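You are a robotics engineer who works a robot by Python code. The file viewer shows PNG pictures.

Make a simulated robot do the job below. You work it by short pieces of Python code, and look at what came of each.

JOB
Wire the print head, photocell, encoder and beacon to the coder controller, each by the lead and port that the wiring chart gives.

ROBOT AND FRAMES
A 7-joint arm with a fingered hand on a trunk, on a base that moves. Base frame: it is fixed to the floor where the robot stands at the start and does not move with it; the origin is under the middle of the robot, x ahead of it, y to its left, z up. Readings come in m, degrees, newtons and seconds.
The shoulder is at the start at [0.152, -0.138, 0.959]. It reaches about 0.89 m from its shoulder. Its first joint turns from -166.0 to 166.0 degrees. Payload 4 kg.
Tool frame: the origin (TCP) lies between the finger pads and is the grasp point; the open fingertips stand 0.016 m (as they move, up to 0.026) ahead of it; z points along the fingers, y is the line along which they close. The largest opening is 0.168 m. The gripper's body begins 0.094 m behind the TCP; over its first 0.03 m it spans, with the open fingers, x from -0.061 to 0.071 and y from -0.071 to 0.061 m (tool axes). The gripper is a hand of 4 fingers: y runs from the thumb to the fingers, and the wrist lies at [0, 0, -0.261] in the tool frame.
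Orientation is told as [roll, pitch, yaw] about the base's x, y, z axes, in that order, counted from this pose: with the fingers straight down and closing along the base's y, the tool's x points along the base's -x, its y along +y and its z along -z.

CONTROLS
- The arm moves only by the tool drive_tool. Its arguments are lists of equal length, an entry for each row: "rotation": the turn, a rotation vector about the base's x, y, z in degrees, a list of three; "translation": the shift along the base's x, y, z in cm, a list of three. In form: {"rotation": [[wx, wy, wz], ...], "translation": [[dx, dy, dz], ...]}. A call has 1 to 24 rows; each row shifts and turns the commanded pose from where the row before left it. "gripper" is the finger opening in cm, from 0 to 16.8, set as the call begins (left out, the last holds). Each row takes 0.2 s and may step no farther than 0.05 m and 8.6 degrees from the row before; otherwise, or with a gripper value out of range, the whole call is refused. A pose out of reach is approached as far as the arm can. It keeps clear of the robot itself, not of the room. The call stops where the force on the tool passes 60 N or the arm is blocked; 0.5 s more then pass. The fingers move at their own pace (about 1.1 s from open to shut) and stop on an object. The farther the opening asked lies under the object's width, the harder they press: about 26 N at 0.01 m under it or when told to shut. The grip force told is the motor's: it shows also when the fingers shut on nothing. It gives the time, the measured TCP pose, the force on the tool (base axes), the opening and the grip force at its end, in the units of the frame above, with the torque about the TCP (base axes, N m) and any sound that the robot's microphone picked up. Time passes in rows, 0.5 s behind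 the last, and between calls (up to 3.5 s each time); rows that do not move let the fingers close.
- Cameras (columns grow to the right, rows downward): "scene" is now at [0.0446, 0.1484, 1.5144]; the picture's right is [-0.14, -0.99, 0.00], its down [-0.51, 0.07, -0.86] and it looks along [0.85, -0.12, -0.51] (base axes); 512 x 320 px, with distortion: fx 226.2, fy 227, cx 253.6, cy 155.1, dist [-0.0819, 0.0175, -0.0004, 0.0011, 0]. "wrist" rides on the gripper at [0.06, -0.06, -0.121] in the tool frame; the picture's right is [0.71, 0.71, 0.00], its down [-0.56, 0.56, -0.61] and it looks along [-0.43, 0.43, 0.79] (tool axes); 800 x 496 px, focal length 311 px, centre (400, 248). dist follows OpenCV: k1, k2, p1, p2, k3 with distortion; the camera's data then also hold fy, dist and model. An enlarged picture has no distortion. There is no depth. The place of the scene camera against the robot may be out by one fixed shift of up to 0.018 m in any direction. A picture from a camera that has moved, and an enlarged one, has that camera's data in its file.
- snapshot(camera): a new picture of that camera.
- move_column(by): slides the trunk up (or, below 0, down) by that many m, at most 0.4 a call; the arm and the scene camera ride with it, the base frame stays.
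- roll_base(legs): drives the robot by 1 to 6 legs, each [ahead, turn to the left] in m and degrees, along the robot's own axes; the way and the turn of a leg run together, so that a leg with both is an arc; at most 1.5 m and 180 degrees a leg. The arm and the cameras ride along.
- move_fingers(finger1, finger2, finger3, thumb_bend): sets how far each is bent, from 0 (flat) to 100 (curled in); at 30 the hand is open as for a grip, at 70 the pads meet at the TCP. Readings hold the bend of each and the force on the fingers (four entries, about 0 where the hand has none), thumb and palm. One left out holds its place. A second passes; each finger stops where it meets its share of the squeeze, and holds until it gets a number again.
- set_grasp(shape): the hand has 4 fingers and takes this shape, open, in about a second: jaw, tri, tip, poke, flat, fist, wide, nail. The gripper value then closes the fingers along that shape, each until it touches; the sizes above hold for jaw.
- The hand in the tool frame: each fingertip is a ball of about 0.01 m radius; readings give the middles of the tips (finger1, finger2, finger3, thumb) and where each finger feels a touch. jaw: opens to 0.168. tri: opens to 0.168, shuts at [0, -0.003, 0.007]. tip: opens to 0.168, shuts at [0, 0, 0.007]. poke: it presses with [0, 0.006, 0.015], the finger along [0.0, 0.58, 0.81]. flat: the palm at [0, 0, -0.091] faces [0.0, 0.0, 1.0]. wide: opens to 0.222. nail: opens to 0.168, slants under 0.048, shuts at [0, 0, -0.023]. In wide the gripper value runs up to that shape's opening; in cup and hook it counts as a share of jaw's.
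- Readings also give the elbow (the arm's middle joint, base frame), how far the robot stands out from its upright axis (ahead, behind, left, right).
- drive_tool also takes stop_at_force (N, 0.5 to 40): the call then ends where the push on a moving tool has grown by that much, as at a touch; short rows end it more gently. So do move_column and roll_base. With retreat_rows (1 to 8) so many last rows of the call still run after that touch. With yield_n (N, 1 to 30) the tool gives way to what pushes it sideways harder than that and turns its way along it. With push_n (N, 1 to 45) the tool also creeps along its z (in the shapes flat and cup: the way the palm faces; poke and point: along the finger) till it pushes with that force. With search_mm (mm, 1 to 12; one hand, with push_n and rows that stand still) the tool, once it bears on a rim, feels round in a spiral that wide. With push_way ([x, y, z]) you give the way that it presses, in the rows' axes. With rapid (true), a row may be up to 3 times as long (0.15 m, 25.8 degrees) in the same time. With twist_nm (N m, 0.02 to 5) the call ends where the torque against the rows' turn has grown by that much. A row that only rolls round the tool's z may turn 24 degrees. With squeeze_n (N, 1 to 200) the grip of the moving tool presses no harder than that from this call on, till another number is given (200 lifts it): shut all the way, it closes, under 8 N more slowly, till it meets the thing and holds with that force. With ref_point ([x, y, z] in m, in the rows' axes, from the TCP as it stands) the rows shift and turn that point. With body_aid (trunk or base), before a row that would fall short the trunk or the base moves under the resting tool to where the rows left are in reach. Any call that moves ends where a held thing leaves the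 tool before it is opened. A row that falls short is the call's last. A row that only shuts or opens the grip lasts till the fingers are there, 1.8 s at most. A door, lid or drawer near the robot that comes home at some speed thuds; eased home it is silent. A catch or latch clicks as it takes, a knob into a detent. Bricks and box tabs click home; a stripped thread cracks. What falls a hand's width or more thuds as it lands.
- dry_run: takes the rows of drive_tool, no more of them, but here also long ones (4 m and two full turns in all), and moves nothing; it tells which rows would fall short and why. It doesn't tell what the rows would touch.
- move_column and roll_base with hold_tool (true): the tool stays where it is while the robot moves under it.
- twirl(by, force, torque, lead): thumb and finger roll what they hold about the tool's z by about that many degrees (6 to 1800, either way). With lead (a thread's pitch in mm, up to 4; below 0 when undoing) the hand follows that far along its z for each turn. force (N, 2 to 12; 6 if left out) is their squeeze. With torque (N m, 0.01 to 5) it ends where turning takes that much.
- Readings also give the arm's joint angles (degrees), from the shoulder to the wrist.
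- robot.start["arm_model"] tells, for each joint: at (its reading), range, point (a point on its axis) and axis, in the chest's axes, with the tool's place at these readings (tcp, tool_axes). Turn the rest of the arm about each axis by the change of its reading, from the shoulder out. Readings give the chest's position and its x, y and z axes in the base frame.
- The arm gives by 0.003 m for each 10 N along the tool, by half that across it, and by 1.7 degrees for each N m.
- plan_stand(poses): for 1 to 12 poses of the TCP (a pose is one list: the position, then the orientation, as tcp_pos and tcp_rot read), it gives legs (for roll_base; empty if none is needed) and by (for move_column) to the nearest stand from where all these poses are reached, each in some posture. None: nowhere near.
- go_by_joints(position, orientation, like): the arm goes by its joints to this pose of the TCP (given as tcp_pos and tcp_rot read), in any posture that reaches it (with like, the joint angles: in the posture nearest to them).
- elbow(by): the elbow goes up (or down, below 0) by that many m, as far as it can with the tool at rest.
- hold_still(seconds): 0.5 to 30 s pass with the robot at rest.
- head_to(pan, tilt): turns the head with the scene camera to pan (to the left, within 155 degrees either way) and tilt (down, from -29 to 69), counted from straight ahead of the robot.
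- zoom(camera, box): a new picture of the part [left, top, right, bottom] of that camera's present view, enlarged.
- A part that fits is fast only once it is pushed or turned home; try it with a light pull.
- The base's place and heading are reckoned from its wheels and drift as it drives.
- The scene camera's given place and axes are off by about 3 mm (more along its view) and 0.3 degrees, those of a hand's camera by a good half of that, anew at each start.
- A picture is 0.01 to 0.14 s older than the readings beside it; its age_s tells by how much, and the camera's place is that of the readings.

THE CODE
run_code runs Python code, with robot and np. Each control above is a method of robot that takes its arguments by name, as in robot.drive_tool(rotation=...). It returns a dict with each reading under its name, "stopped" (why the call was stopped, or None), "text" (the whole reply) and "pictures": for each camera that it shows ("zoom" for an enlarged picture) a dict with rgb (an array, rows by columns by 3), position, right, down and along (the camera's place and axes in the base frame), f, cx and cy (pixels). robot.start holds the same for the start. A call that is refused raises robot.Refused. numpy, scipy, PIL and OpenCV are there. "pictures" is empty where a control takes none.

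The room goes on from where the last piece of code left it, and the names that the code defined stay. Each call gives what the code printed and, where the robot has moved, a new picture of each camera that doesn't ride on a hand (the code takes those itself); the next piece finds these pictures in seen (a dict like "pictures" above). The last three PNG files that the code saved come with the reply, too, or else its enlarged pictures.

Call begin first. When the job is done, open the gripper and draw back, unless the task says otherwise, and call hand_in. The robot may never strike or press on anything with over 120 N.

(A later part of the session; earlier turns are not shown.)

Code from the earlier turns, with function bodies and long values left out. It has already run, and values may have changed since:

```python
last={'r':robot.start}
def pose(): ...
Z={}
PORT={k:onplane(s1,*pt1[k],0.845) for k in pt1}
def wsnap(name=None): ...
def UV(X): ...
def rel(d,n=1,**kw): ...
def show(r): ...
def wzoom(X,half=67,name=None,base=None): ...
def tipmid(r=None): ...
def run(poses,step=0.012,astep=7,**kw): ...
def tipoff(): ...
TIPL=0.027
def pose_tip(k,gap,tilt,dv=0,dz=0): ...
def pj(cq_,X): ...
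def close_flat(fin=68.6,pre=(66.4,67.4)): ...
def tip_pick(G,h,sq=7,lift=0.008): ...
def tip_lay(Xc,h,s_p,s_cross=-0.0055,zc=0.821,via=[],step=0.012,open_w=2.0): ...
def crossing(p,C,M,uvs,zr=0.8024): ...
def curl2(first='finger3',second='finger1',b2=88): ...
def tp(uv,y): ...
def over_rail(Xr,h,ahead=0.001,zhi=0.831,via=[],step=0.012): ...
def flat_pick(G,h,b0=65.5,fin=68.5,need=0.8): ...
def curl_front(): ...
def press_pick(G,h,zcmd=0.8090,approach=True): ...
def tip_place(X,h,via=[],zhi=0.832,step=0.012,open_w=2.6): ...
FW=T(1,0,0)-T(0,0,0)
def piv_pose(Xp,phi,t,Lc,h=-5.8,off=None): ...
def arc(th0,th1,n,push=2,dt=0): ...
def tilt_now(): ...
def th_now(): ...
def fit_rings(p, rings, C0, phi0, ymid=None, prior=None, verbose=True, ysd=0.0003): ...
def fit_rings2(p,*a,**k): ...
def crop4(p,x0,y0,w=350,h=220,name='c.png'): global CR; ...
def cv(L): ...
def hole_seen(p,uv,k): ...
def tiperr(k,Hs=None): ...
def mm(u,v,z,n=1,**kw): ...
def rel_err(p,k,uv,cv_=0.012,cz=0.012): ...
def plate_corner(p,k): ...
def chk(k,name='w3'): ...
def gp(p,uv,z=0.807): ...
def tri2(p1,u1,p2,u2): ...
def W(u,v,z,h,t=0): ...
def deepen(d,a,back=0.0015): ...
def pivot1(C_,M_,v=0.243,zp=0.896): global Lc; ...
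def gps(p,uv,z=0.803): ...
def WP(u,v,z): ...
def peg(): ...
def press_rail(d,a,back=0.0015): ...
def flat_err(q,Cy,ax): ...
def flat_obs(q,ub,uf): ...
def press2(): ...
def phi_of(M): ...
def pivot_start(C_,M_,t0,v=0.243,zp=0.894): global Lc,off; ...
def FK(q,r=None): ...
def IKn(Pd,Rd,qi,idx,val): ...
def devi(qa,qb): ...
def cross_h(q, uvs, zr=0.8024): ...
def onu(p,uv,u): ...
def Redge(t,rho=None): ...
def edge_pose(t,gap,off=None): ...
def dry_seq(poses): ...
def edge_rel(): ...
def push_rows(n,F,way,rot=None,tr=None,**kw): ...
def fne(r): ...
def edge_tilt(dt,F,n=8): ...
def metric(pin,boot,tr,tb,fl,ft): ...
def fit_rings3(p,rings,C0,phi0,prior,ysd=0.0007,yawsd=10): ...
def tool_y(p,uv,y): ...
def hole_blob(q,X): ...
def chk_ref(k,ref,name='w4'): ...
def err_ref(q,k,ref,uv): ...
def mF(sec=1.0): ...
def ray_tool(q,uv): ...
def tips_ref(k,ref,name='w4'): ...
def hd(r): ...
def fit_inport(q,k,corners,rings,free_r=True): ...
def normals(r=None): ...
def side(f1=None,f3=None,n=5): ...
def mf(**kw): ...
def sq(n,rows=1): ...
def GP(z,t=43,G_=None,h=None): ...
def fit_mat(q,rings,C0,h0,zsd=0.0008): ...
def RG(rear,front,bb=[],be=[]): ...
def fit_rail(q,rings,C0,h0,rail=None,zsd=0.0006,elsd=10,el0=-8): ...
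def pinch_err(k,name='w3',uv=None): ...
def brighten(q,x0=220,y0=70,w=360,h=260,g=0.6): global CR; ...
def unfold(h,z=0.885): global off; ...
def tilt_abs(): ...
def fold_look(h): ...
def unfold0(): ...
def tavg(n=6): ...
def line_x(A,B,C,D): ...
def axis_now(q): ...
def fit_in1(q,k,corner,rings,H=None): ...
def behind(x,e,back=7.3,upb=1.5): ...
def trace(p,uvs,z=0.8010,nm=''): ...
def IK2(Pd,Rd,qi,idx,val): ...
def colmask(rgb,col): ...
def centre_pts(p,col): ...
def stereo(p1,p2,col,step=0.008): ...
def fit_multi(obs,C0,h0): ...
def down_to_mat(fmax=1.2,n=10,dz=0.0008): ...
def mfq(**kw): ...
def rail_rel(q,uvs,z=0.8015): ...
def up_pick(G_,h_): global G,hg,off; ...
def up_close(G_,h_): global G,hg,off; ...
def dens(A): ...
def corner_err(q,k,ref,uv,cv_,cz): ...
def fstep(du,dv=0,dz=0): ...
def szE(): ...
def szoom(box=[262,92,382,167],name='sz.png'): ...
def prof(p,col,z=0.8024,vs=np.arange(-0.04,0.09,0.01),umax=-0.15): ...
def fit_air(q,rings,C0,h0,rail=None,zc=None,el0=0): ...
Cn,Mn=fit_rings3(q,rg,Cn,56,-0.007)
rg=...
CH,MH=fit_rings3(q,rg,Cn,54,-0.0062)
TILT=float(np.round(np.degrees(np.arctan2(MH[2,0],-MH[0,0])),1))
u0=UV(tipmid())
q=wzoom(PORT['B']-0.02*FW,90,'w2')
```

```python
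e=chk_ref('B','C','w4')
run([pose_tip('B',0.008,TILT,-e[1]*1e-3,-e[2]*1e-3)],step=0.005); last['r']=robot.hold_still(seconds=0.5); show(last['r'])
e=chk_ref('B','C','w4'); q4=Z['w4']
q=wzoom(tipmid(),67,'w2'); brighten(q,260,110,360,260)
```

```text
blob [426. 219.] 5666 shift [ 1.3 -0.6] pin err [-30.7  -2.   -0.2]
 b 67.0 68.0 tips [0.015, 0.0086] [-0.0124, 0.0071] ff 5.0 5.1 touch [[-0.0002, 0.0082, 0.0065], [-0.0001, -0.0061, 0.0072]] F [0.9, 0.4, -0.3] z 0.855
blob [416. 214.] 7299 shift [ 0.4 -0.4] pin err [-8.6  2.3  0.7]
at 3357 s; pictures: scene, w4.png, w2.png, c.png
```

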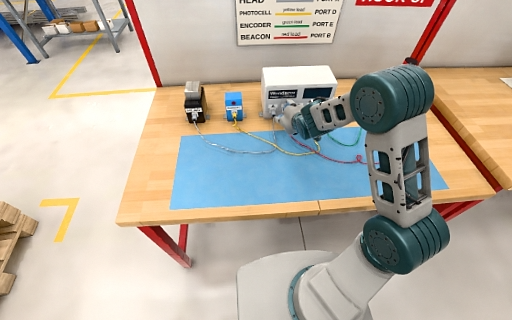

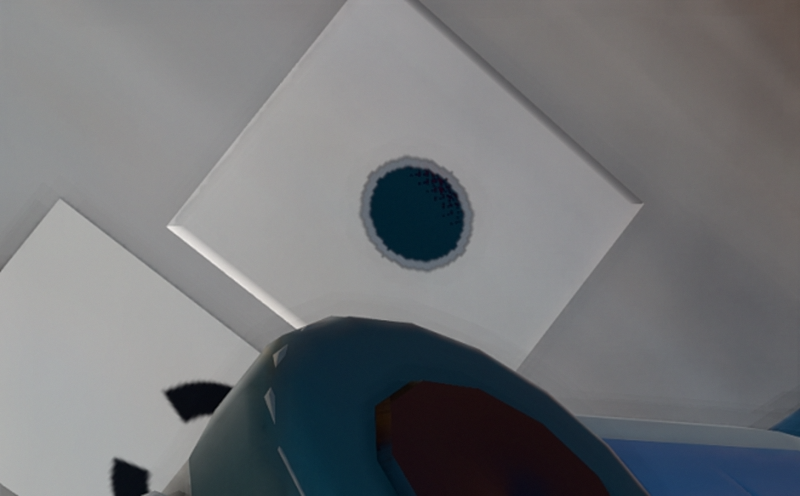

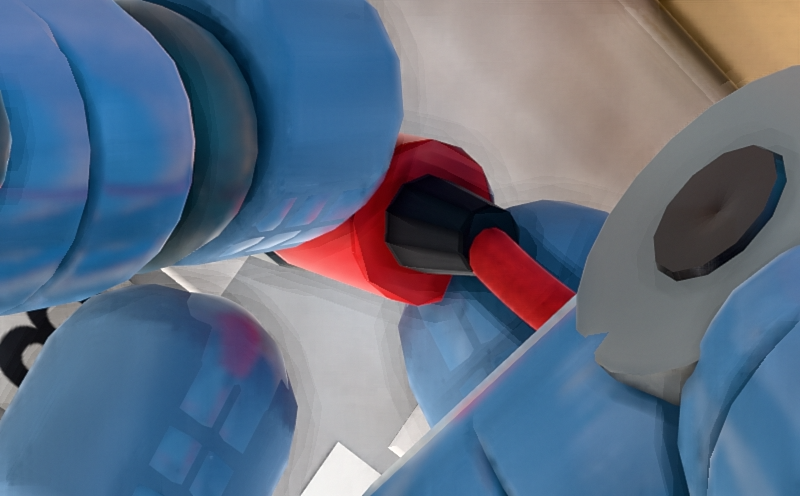

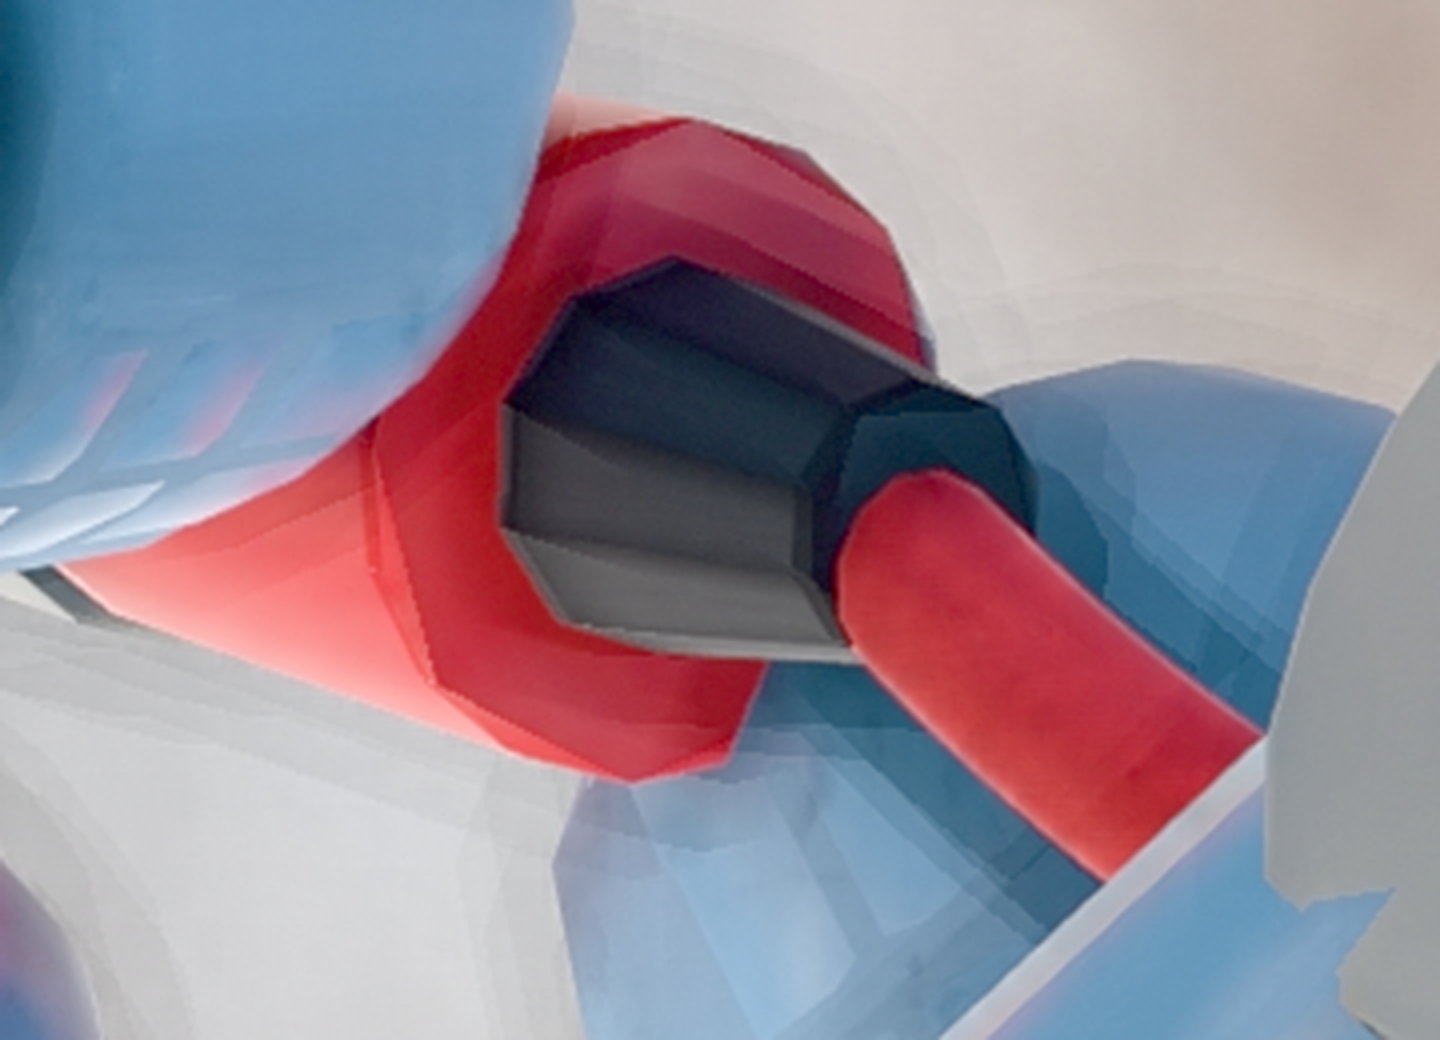

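```python
rg=RG(cv([(575,135),(690,118),(805,152),(888,232),(935,350),(728,762),(632,783),(430,680),(370,570),(368,450)]),cv([(58,567),(110,610)]),cv([(675,255),(570,297),(503,402),(500,527),(560,622),(660,654)]),cv([(928,380),(848,408),(798,485),(795,572),(845,645),(998,405),(1037,485)]))
CH,MH=fit_rings3(q,rg,CH,53,-0.0062); axis_now(q)
corner_err(q,'B','B',(222,298),1,1)
corner_err(q4,'B','C',(416,214),0,0); corner_err(q4,'B','C',(643,205),1,-1); corner_err(q4,'B','C',(167,227),-1,1)
```

```text
rms 0.6 [-0.2  0.1 -0.5  0.1] C [-0.0033  0.0006  0.0128] pitch 52.6 yaw -5.2 pinch s -6.0 off 0.4 pin [-0.0197 -0.0019  0.0342]
axis yaw -0.2 pitch 0.2
shift [ 1.  -1.8] pin err [-8.5  1.4  2.1]
shift [ 0.4 -0.4] pin err [-8.5  2.   0.6]
shift [ 0.5 -0.2] pin err [-8.5  1.9  0.5]
shift [ 0.5 -0.4] pin err [-8.5  1.9  0.6]
at 3357 s; pictures: none, as the robot has not moved
```

```python
fstep(5.5,-2,-0.6); e=chk_ref('B','C','w4')
if e is not None and np.abs(e[1:]).max()>0.5:
    fstep(0.5,-e[1],-e[2]); e=chk_ref('B','C','w4')
q=wzoom(tipmid(),67,'w2')
```

```text
u -34.8 F [ 0.1 -0.1 -0.5] [0.0, 5.1, 0.1, 0.1, 5.1, 0.0] [0.015, -0.0124] None
blob [412. 218.] 7719 shift [0.4 0.1] pin err [-0.9  1.3 -1. ]
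u -32.6 F [-0.5  0.3 -0.2] [0.1, 5.3, 0.0, 0.0, 4.9, 0.0] [0.015, -0.0124] None
blob [415. 216.] 7607 shift [ 0.5 -0.2] pin err [-0.2 -0.6  0. ]
at 3359 s; pictures: scene, w4.png, w2.png
```

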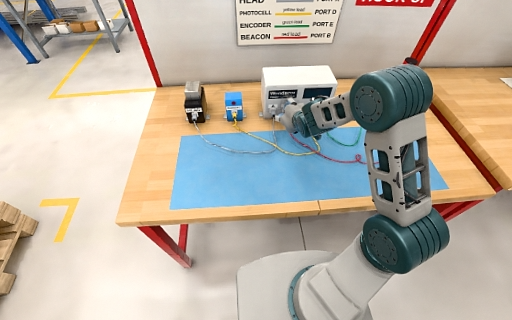

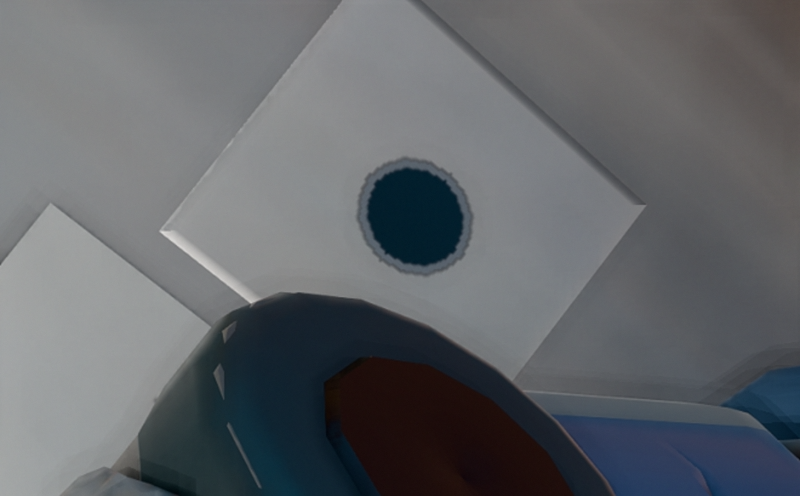

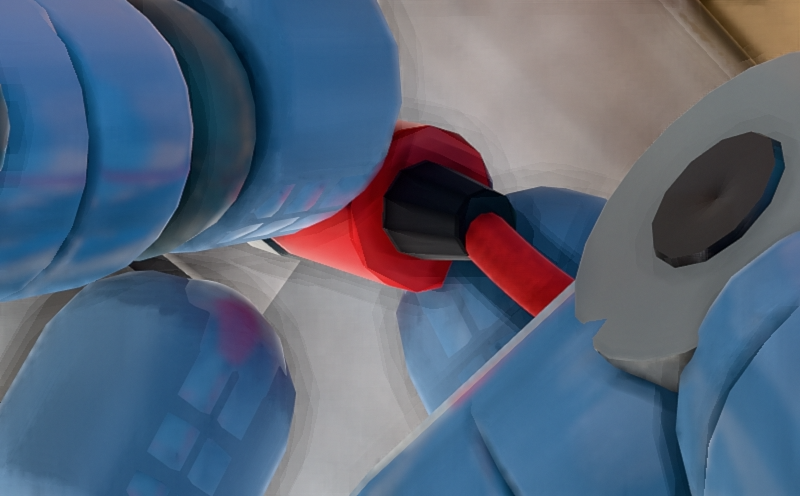

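```python
for i in range(5):
    f=fstep(1.0,0.3 if i==0 else 0,0)
    if f<-1.8: break
e=chk_ref('B','C','w4'); q=wzoom(tipmid(),67,'w2')
```

```text
u -31.9 F [-1.   0.4 -0.1] [0.0, 5.4, 0.0, 0.1, 5.0, 0.0] [0.015, -0.0124] None
u -32.7 F [-2.2  0.4 -0.2] [0.0, 5.5, 0.0, 0.0, 5.1, 0.0] [0.015, -0.0133] None
blob [416. 218.] 7702 shift [ 0.6 -0.2] pin err [ 1.  -0.7  1. ]
at 3361 s; pictures: scene, w4.png, w2.png
```

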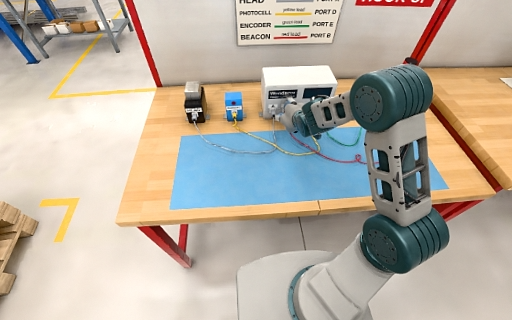

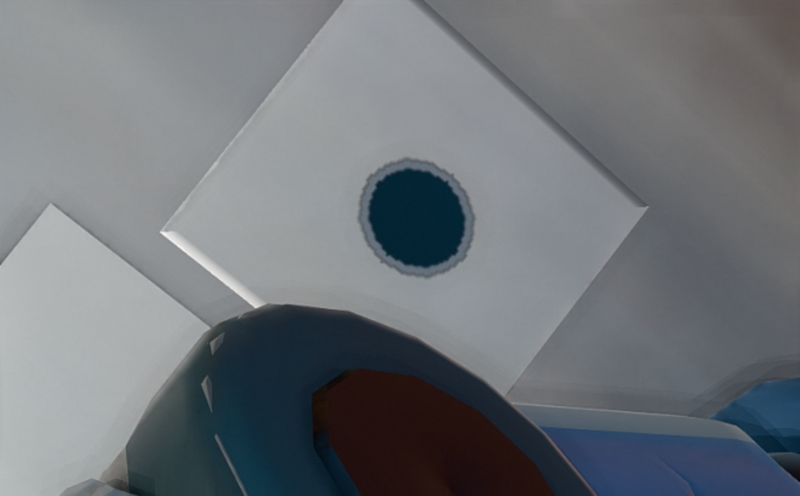

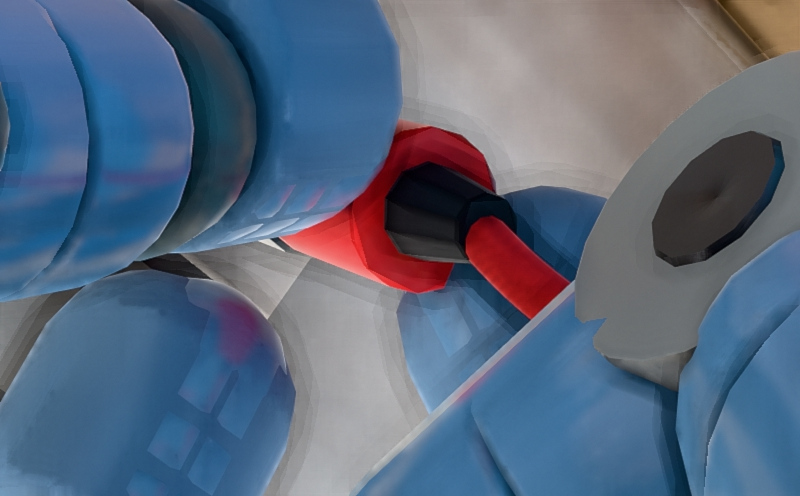

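```python
fstep(0.0,0.7,-0.9); e=chk_ref('B','C','w4')
for i in range(5):
    f=fstep(0.8,0,0)
    if f<-2.6: break
e=chk_ref('B','C','w4'); q=wzoom(tipmid(),67,'w2')
```

```text
u -31.3 F [-2.7  0.4 -0.2] [0.0, 5.6, 0.0, 0.0, 5.2, 0.0] [0.015, -0.0133] None
blob [391. 211.] 7695 shift [-0.9  0.6] pin err [ 1.3 -0.8  0.1]
u -31.3 F [-2.9  0.4  0.1] [0.0, 5.5, 0.0, 0.1, 5.2, 0.0] [0.015, -0.0133] None
blob [390. 212.] 7691 shift [-0.9  0.7] pin err [ 1.3 -0.8  0.2]
at 3363 s; pictures: scene, w4.png, w2.png
```

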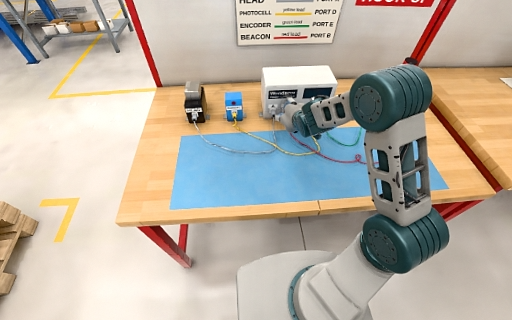

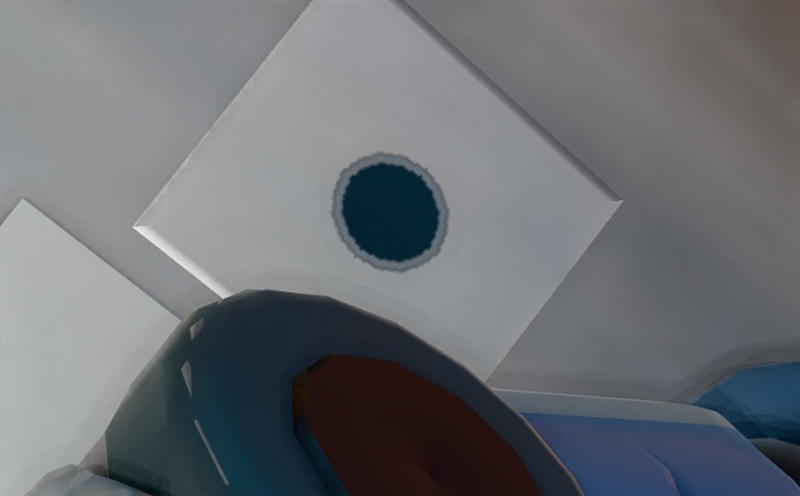

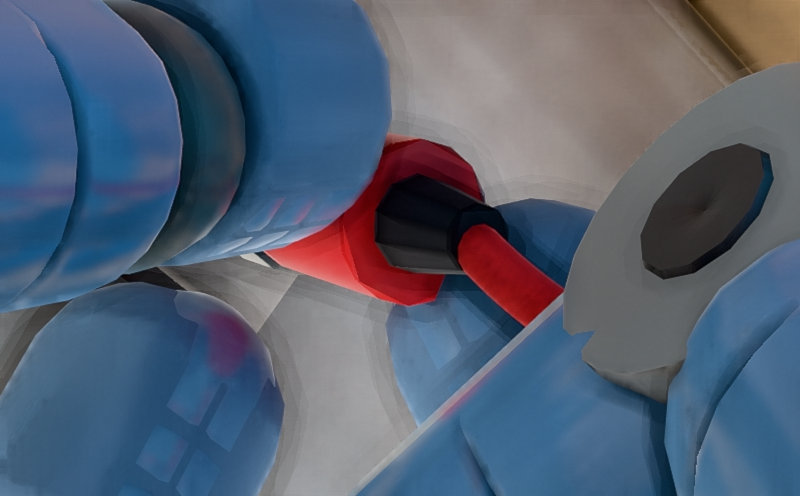

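```python
brighten(q,230,110,360,260)
```

```text
at 3363 s; pictures: c.png
```

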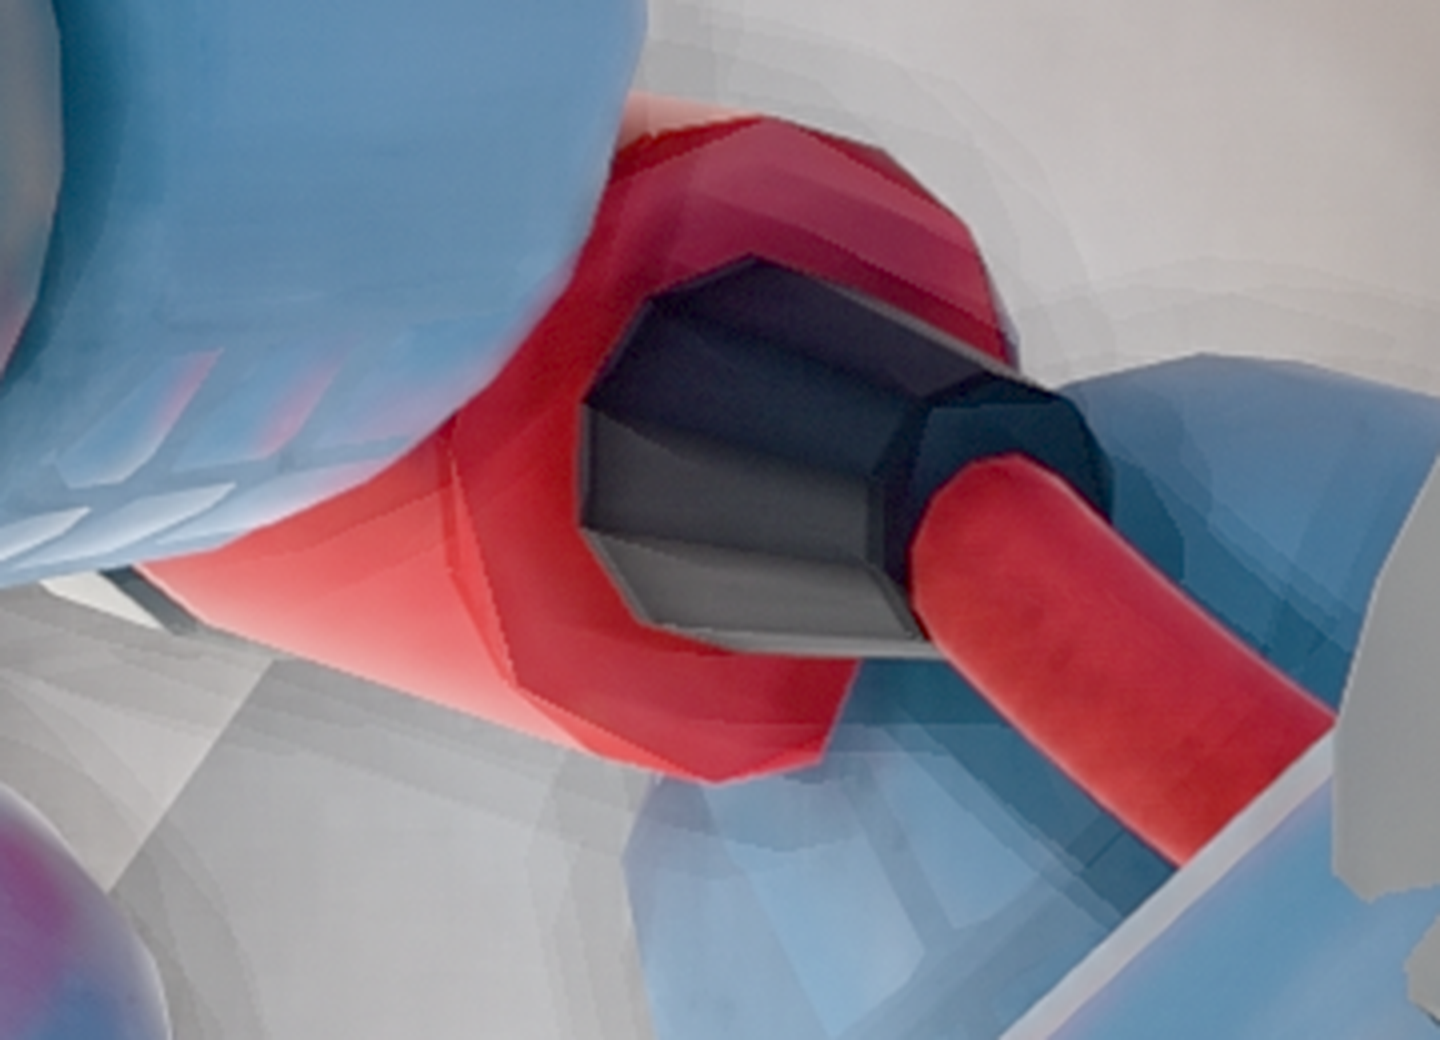

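```python
rg=RG(cv([(655,133),(768,115),(887,150),(968,228),(1018,345),(820,762),(715,784),(512,682),(449,570),(446,450)]),cv([(135,565),(198,622)]),cv([(755,253),(648,297),(580,402),(578,527),(640,622),(740,654)]),cv([(1003,372),(922,400),(872,478),(870,565),(920,638),(1072,398),(1112,478)]))
Cn,Mn=fit_rings3(q,rg,CH,53,-0.0062)
q4=Z['w4']; HB=hole_seen(q4,(390,212),'C')+(PORT['B']-PORT['C'])
P,R=q['tcp']; print('pin rel hole',((UV(P+R@(Cn+Mn[:,0]*0.027))-UV(HB))*1e3).round(1))
x=fit_in1(q,'B',None,rg,H=HB)
for uv in cv([(272,662),(110,890)]): print('plate edge v',((UV(hole_seen(q,uv,'B'))-UV(HB))*1e3).round(1))
```

```text
rms 0.7 [ 0.5  0.2 -0.4  0.3] C [-0.003   0.0008  0.0122] pitch 52.6 yaw -4.0 pinch s -5.7 off 0.8 pin [-0.0194 -0.0011  0.0336]
pin rel hole [ 0.6 -0.   0.3]
depth 0.9 yaw 0.9 pitch 0.0 rms 1.2 tips s -6.0 lat -0.5 up 0.9
plate edge v [-0.  12.   3.9]
plate edge v [-0.  12.  11.1]
at 3363 s; pictures: none, as the robot has not moved
```

```python
r=sq(16,3); show(r)
if min(r['finger forces'][1],r['finger forces'][4])<6.5: mfq(finger2=72)
q=wzoom(tipmid(),67,'w2')
```

```text
b 69.0 67.0 tips [0.0123, 0.0073] [-0.0167, 0.0075] ff 3.8 3.7 touch [[0.0005, 0.0052, 0.0069], [0.0007, -0.0086, 0.0072]] F [-1.7, -0.6, -1.0] z 0.8544
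 b 67.0 68.0 tips [0.0156, 0.0071] [-0.0127, 0.0057] ff 8.0 7.9 touch [[0.0002, 0.0084, 0.0072], [0.0003, -0.0068, 0.007]] F [-1.2, 0.5, -0.5] z 0.8533
at 3365 s; pictures: scene, w2.png
```

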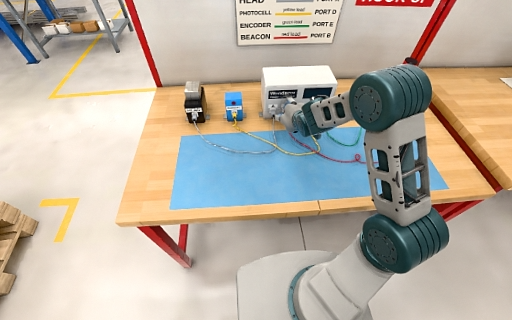

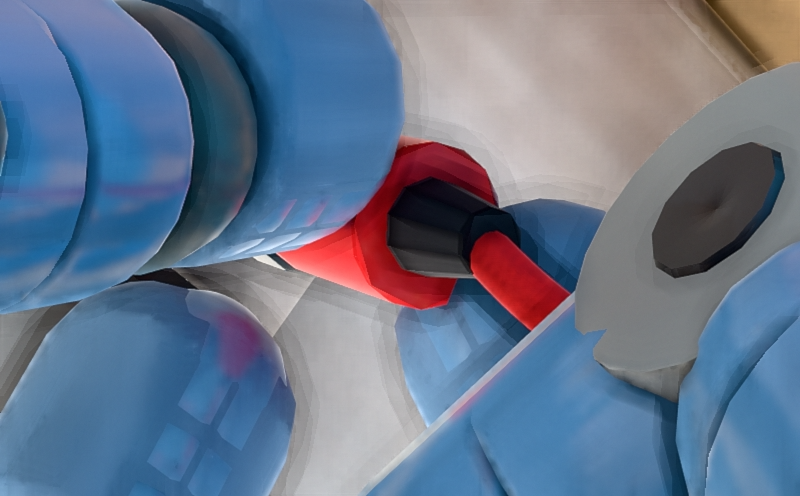

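```python
for i in range(6):
    f=fstep(0.8,0,0)
    if f<-4.3: break
e=chk_ref('B','C','w4'); q=wzoom(tipmid(),67,'w2'); show(last['r'])
```

```text
u -30.4 F [-1.   0.3 -0.6] [0.0, 8.0, 0.0, 0.0, 7.8, 0.0] [0.0156, -0.0118] None
u -30.2 F [-2.3  0.2  0. ] [0.0, 8.1, 0.1, 0.0, 7.9, 0.0] [0.0156, -0.0118] None
u -31.4 F [-3.9  0.  -0.1] [0.0, 8.3, 0.1, 0.0, 8.3, 0.0] [0.0156, -0.0118] None
u -28.6 F [-4.7 -0.2  0. ] [0.1, 8.4, 0.0, 0.0, 8.5, 0.1] [0.0153, -0.0118] None
blob [420. 210.] 7982 shift [ 0.5 -0.7] pin err [ 3.8  0.1 -0.6]
 b 67.0 68.0 tips [0.0153, 0.0076] [-0.0118, 0.0065] ff 8.4 8.5 touch [[-0.0004, 0.0089, 0.0073], [0.0002, -0.0054, 0.008]] F [-5.2, 1.0, -0.3] z 0.854
at 3368 s; pictures: scene, w4.png, w2.png
```

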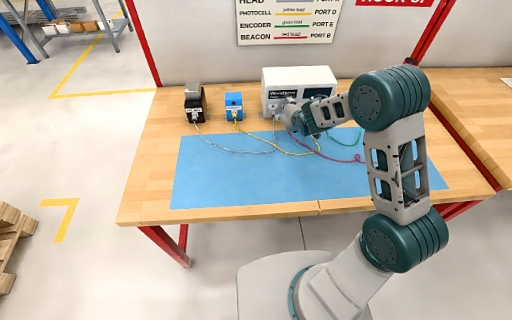

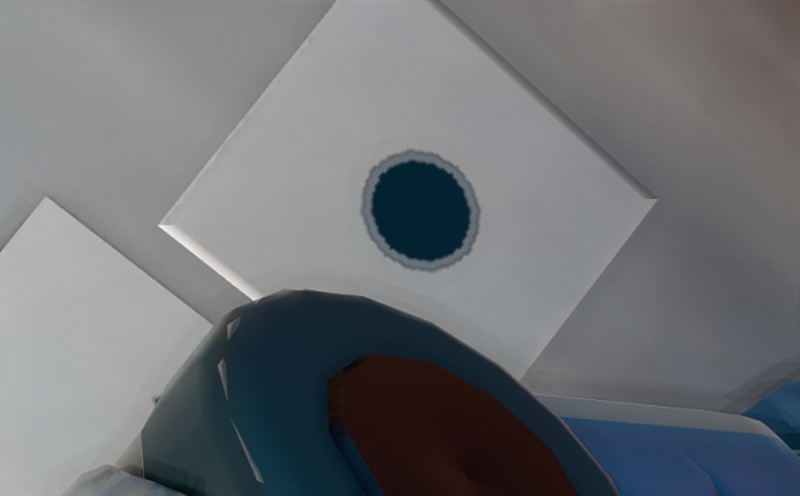

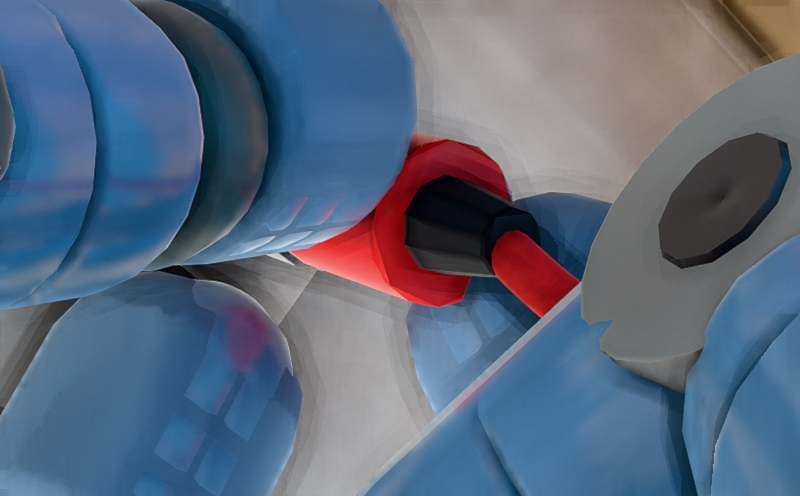

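```python
for dv,dz in [(0,0.9),(0.8,0),(-0.8,-0.8),(-0.8,0.4),(0.8,0.2)]:
    f=fstep(0.4 if f>-4.6 else 0.0,dv,dz)
e=chk_ref('B','C','w4'); q=wzoom(tipmid(),67,'w2'); show(last['r']); brighten(q,260,110,360,260)
```

```text
u -28.9 F [-4.7  0.2 -0.3] [0.1, 8.5, 0.0, 0.1, 8.4, 0.1] [0.0153, -0.0118] None
u -29.0 F [-3.3 -0.2  0.2] [0.1, 8.2, 0.1, 0.0, 8.6, 0.1] [0.0153, -0.0118] None
u -29.2 F [-4.4 -0.1  0. ] [0.0, 8.4, 0.1, 0.0, 8.6, 0.0] [0.0153, -0.0118] None
u -29.1 F [-3.1  0.3 -0.4] [0.0, 8.3, 0.0, 0.0, 8.3, 0.0] [0.0153, -0.0118] None
u -28.9 F [-4.6  0.8 -0.6] [0.1, 8.5, 0.0, 0.0, 8.5, 0.1] [0.0153, -0.0118] None
blob [401. 209.] 7972 shift [-0.5  0.1] pin err [ 5.  -0.2 -0.3]
 b 67.0 68.0 tips [0.0153, 0.0076] [-0.0118, 0.0065] ff 8.5 8.5 touch [[0.0002, 0.0093, 0.0067], [0.0003, -0.0051, 0.0057]] F [-3.8, 0.9, -0.3] z 0.856
at 3373 s; pictures: scene, w4.png, w2.png, c.png
```

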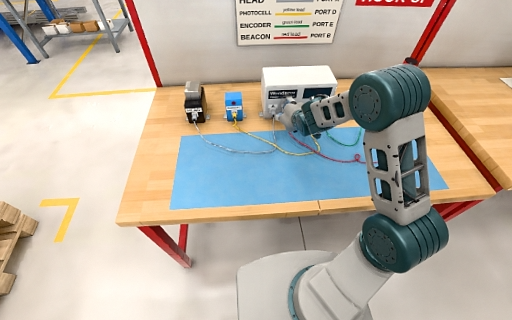

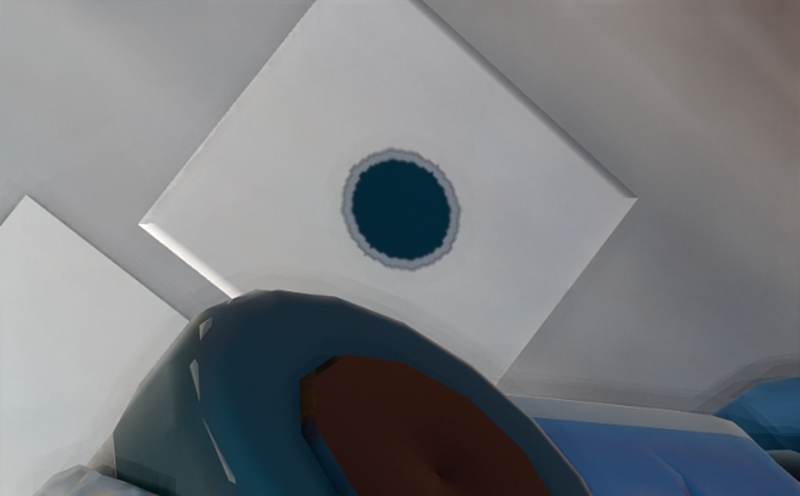

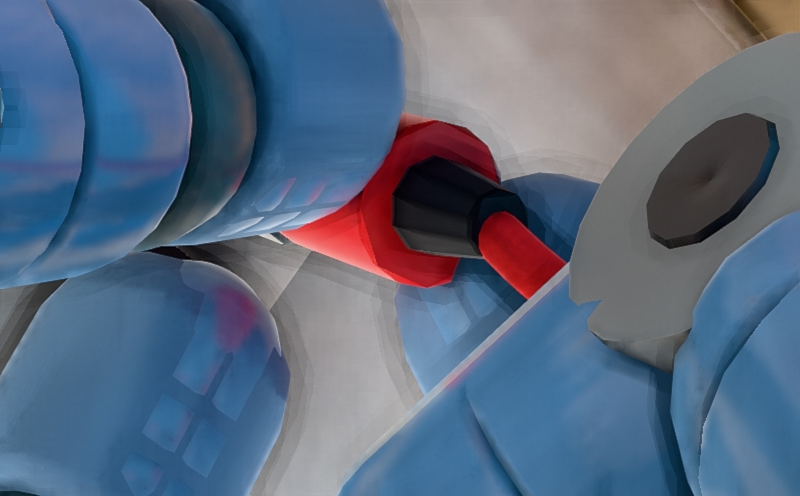

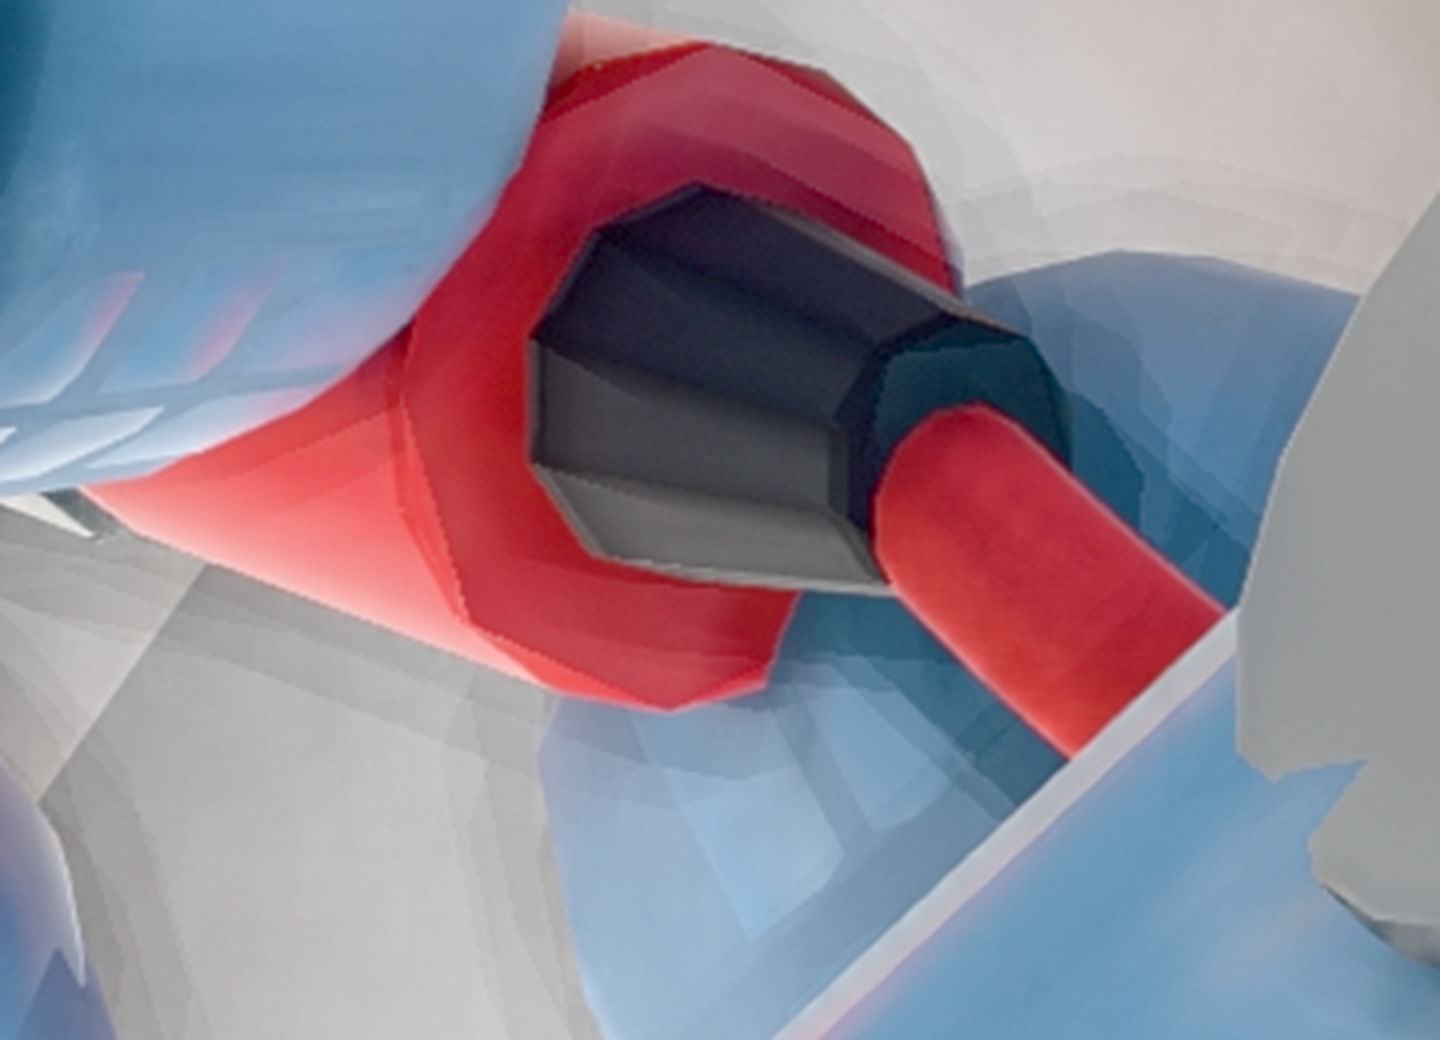

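```python
rg=RG(cv([(600,62),(715,42),(825,70),(910,142),(963,270),(765,688),(668,711),(462,615),(403,510),(400,385)]),cv([(80,487),(138,535)]),cv([(698,183),(595,228),(530,335),(528,462),(595,555),(690,583)]),cv([(955,315),(875,350),(830,425),(828,512),(882,585),(1030,335),(1070,420)]))
Cn,Mn=fit_rings3(q,rg,CH,53,-0.005)
q4=Z['w4']; HB=hole_seen(q4,(401,209),'C')+(PORT['B']-PORT['C'])
P,R=q['tcp']; print('pin rel hole',((UV(P+R@(Cn+Mn[:,0]*0.027))-UV(HB))*1e3).round(1))
x=fit_in1(q,'B',None,rg,H=HB)
```

```text
rms 0.7 [ 0.3  0.1 -0.5  0.2] C [-0.0026  0.0015  0.011 ] pitch 52.9 yaw -5.3 pinch s -4.7 off 0.4 pin [-0.0188 -0.001   0.0325]
pin rel hole [3.1 0.6 0.1]
depth 2.6 yaw -0.7 pitch -0.5 rms 1.2 tips s -4.3 lat 0.1 up 0.3
at 3373 s; pictures: none, as the robot has not moved
```

```python
for du,dv,dz in [(0.8,0,0),(0.6,0.5,0),(0.6,-0.5,0.3),(0.5,0,-0.3)]:
    f=fstep(du,dv,dz)
    if f<-5.5: break
e=chk_ref('B','C','w4')
fstep(-1.2)
sq(200); mfq(finger2=66,thumb_bend=66.4); mfq(finger2=64,thumb_bend=64.3)
q=wzoom(tipmid(),67,'w1')
fstep(-8)
q=wzoom(PORT['B']-0.025*FW,67,'w2')
```

```text
u -27.9 F [-5.3  0.1 -0.2] [0.0, 8.5, 0.0, 0.0, 8.8, 0.0] [0.0158, -0.0118] None
u -28.4 F [-6.3 -0.  -0.1] [0.0, 8.6, 0.0, 0.1, 9.3, 0.1] [0.0158, -0.0118] None
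blob [416. 196.] 8158 shift [-0.3 -1.3] pin err [ 4.8  0.6 -0.2]
u -28.5 F [-5.2 -0.3 -0.3] [0.1, 8.5, 0.0, 0.1, 9.1, 0.1] [0.0158, -0.0118] None
 b 66.0 66.0 tips [0.0181, 0.0062] [-0.0175, 0.0069] ff 0.1 0.1 touch [] F [-0.3, -0.9, -0.4] z 0.8556
 b 64.0 64.0 tips [0.0224, 0.0071] [-0.0221, 0.0066] ff 0.0 0.0 touch [] F [-0.2, 0.1, -0.1] z 0.8557
u -34.8 F [-0.4 -0.  -0. ] [0.0, 0.1, 0.1, 0.0, 0.0, 0.0] [0.0224, -0.0221] None
at 3379 s; pictures: scene, w4.png, w1.png, w2.png
```

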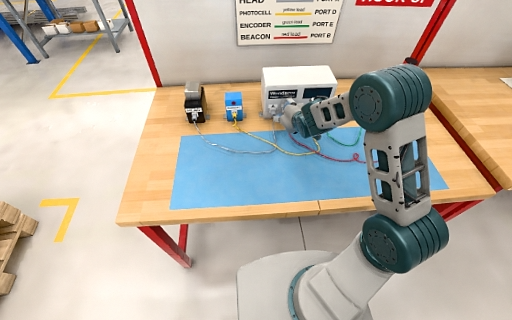

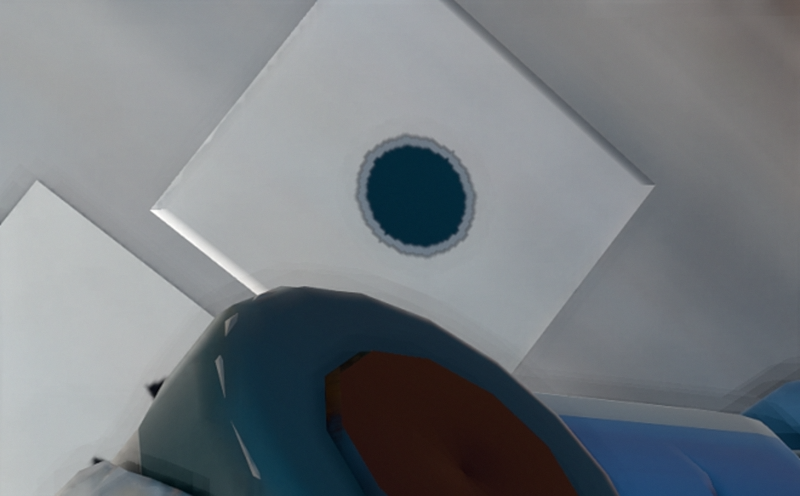

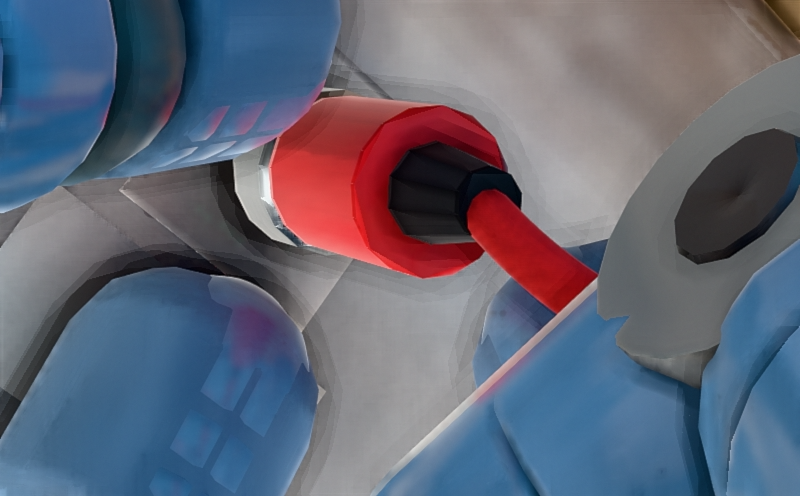

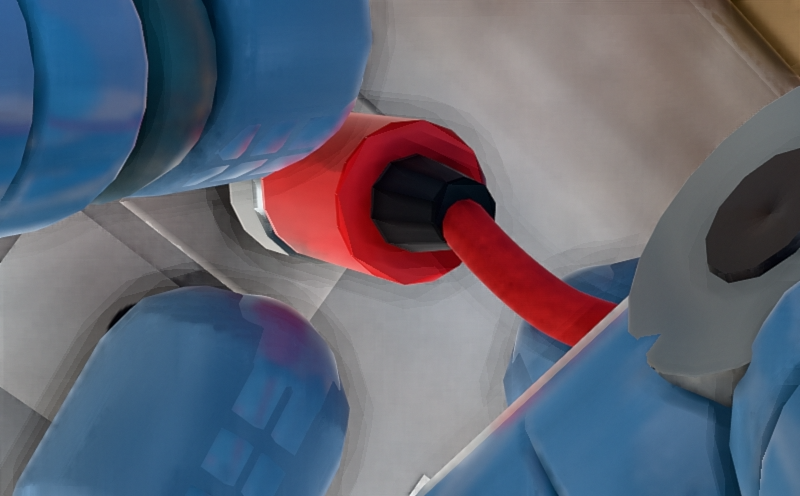

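```python
def holeB():
    Z['w4']=q4=wzoom(PORT['C'],55); b=hole_blob(q4,PORT['C']); return hole_seen(q4,b[1],'C')+(PORT['B']-PORT['C'])
HB=holeB()
rg=RG([(388,123),(420,120),(452,130),(477,155),(484,180),(462,262),(440,278),(405,284),(372,273),(346,245),(335,208),(340,172),(358,140)],[(263,180),(266,210),(280,238),(297,251)],[(415,155),(390,163),(373,187),(371,217),(387,242),(410,251)],[(465,177),(445,183),(433,205),(435,230),(484,183),(495,205)])
x=fit_in1(q,'B',None,rg,H=HB)
tg=behind(x,None); cur=(UV(tipmid())-UV(HB))*1e3; print(cur.round(1))
```

```text
depth 3.2 yaw 5.8 pitch -0.6 rms 1.2 tips s -11.1 lat 2.8 up -0.3
target [-41.1  -4.2   1.9]
[-35.4  -1.6  -0.3]
at 3379 s; pictures: 5274_zoom.png
```

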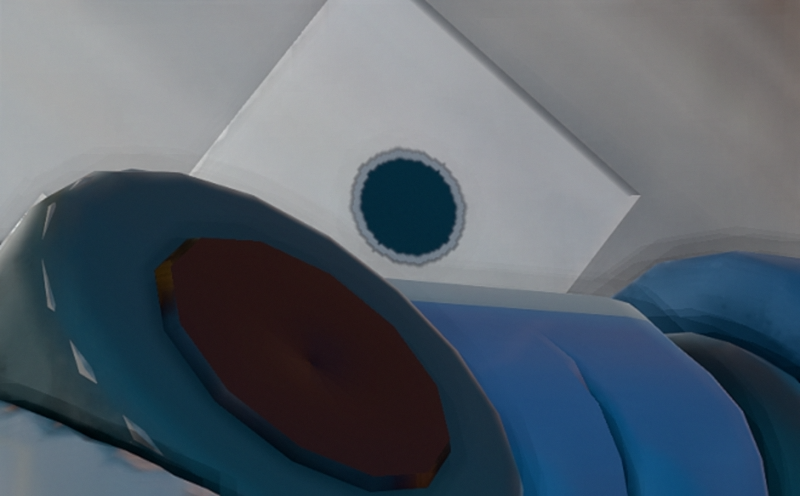

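```python
fstep(-5.7,-2.4,1.2); HB=holeB(); cur=(UV(tipmid())-UV(HB))*1e3; print(cur.round(1))
d=np.array([-41.1,-4.0,1.0])-cur
if np.abs(d).max()>0.9:
    fstep(*d); HB=holeB(); cur=(UV(tipmid())-UV(HB))*1e3; print(cur.round(1))
sq(12); mfq(finger2=68,thumb_bend=68); q=wzoom(PORT['B']-0.03*FW,67,'w1'); mfq(finger2=72,thumb_bend=69.3); normals()
q=wzoom(PORT['B']-0.03*FW,67,'w2')
```

```text
u -39.0 F [0.1 0.1 0.1] [0.0, 0.0, 0.0, 0.1, 0.0, 0.1] [0.0224, -0.0221] None
[-39.6  -2.4   1.5]
u -42.4 F [-0.4  0.1  0.2] [0.0, 0.0, 0.0, 0.1, 0.0, 0.0] [0.0224, -0.0221] None
[-43.   -3.7   0.4]
 b 68.0 68.0 tips [0.0149, 0.0075] [-0.0138, 0.0067] ff 0.0 0.0 touch [] F [0.0, -0.6, 0.7] z 0.8549
 b 70.0 69.0 tips [0.0085, 0.0053] [-0.0118, 0.0068] ff 2.5 3.3 touch [[-0.0002, 0.0011, 0.0074], [-0.001, -0.0037, 0.0072]] F [-0.3, 1.2, 0.4] z 0.8548
 f 1 contact from tip centre uvz [ 2.6 -7.2 -0.9]
 f 3 contact from tip centre uvz [0.2 8.2 0.5]
at 3384 s; pictures: scene, w1.png, w2.png
```

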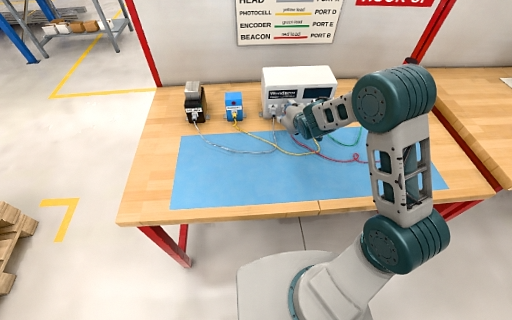

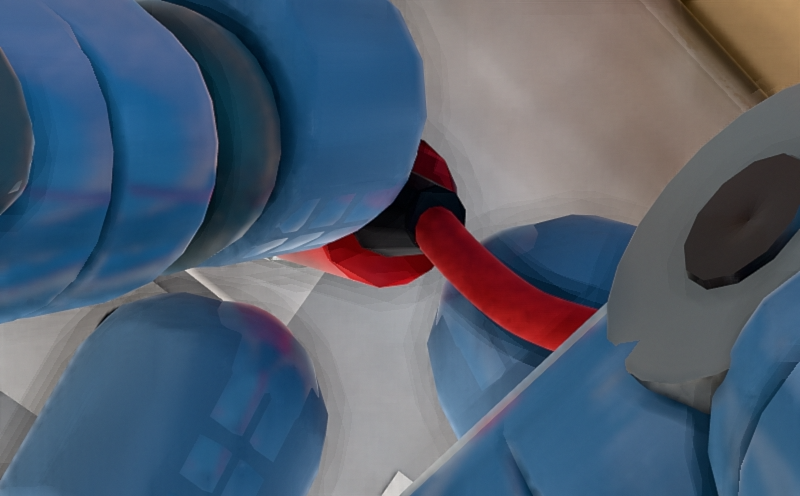

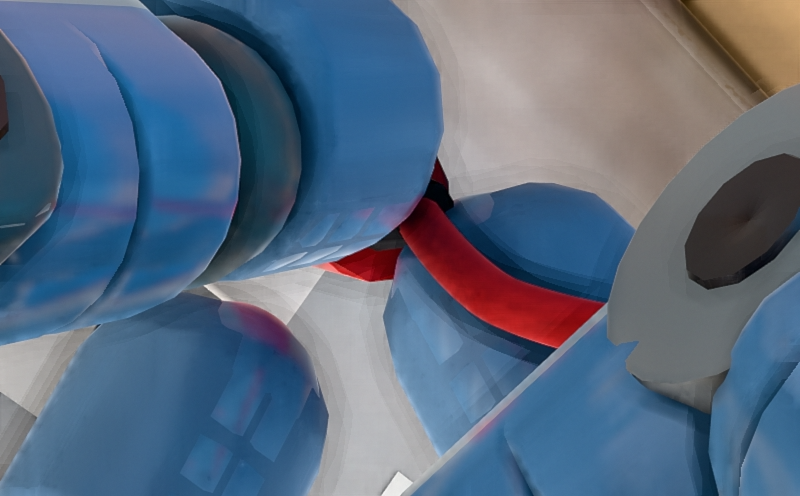

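```python
def tail_err():
    HB=holeB(); P,R=pose(); tc=[t for t in (last['r'].get('touch') or []) if t and abs(t[0])<0.012]
    m=np.mean(tc,0) if len(tc)==2 else tipoff()
    e=(UV(P+R@m)-UV(HB))*1e3; e2=(UV(tipmid())-UV(HB))*1e3; print('touch',e.round(1),'tips',e2.round(1)); return e,e2
tail_err()
fstep(1.2,2.0,0); fstep(1.0,2.0,0); normals(); e,e2=tail_err()
q=wzoom(PORT['B']-0.03*FW,67,'w2')
```

```text
touch [-41.8  -4.7   0.5] tips [-43.2  -5.2   0.7]
u -43.7 F [-2.5 -1.1  0.4] [0.1, 2.5, 0.0, 0.1, 4.5, 0.0] [0.0085, -0.0112] None
u -41.7 F [-4.1 -0.8 -0.2] [0.0, 2.8, 0.0, 0.0, 5.1, 0.1] [0.008, -0.012] None
 f 1 contact from tip centre uvz [ 2.6 -6.9  0.3]
 f 3 contact from tip centre uvz [-0.1  7.5 -0.4]
touch [-41.1  -3.3   1.5] tips [-42.3  -3.6   1.6]
at 3386 s; pictures: scene, w2.png
```

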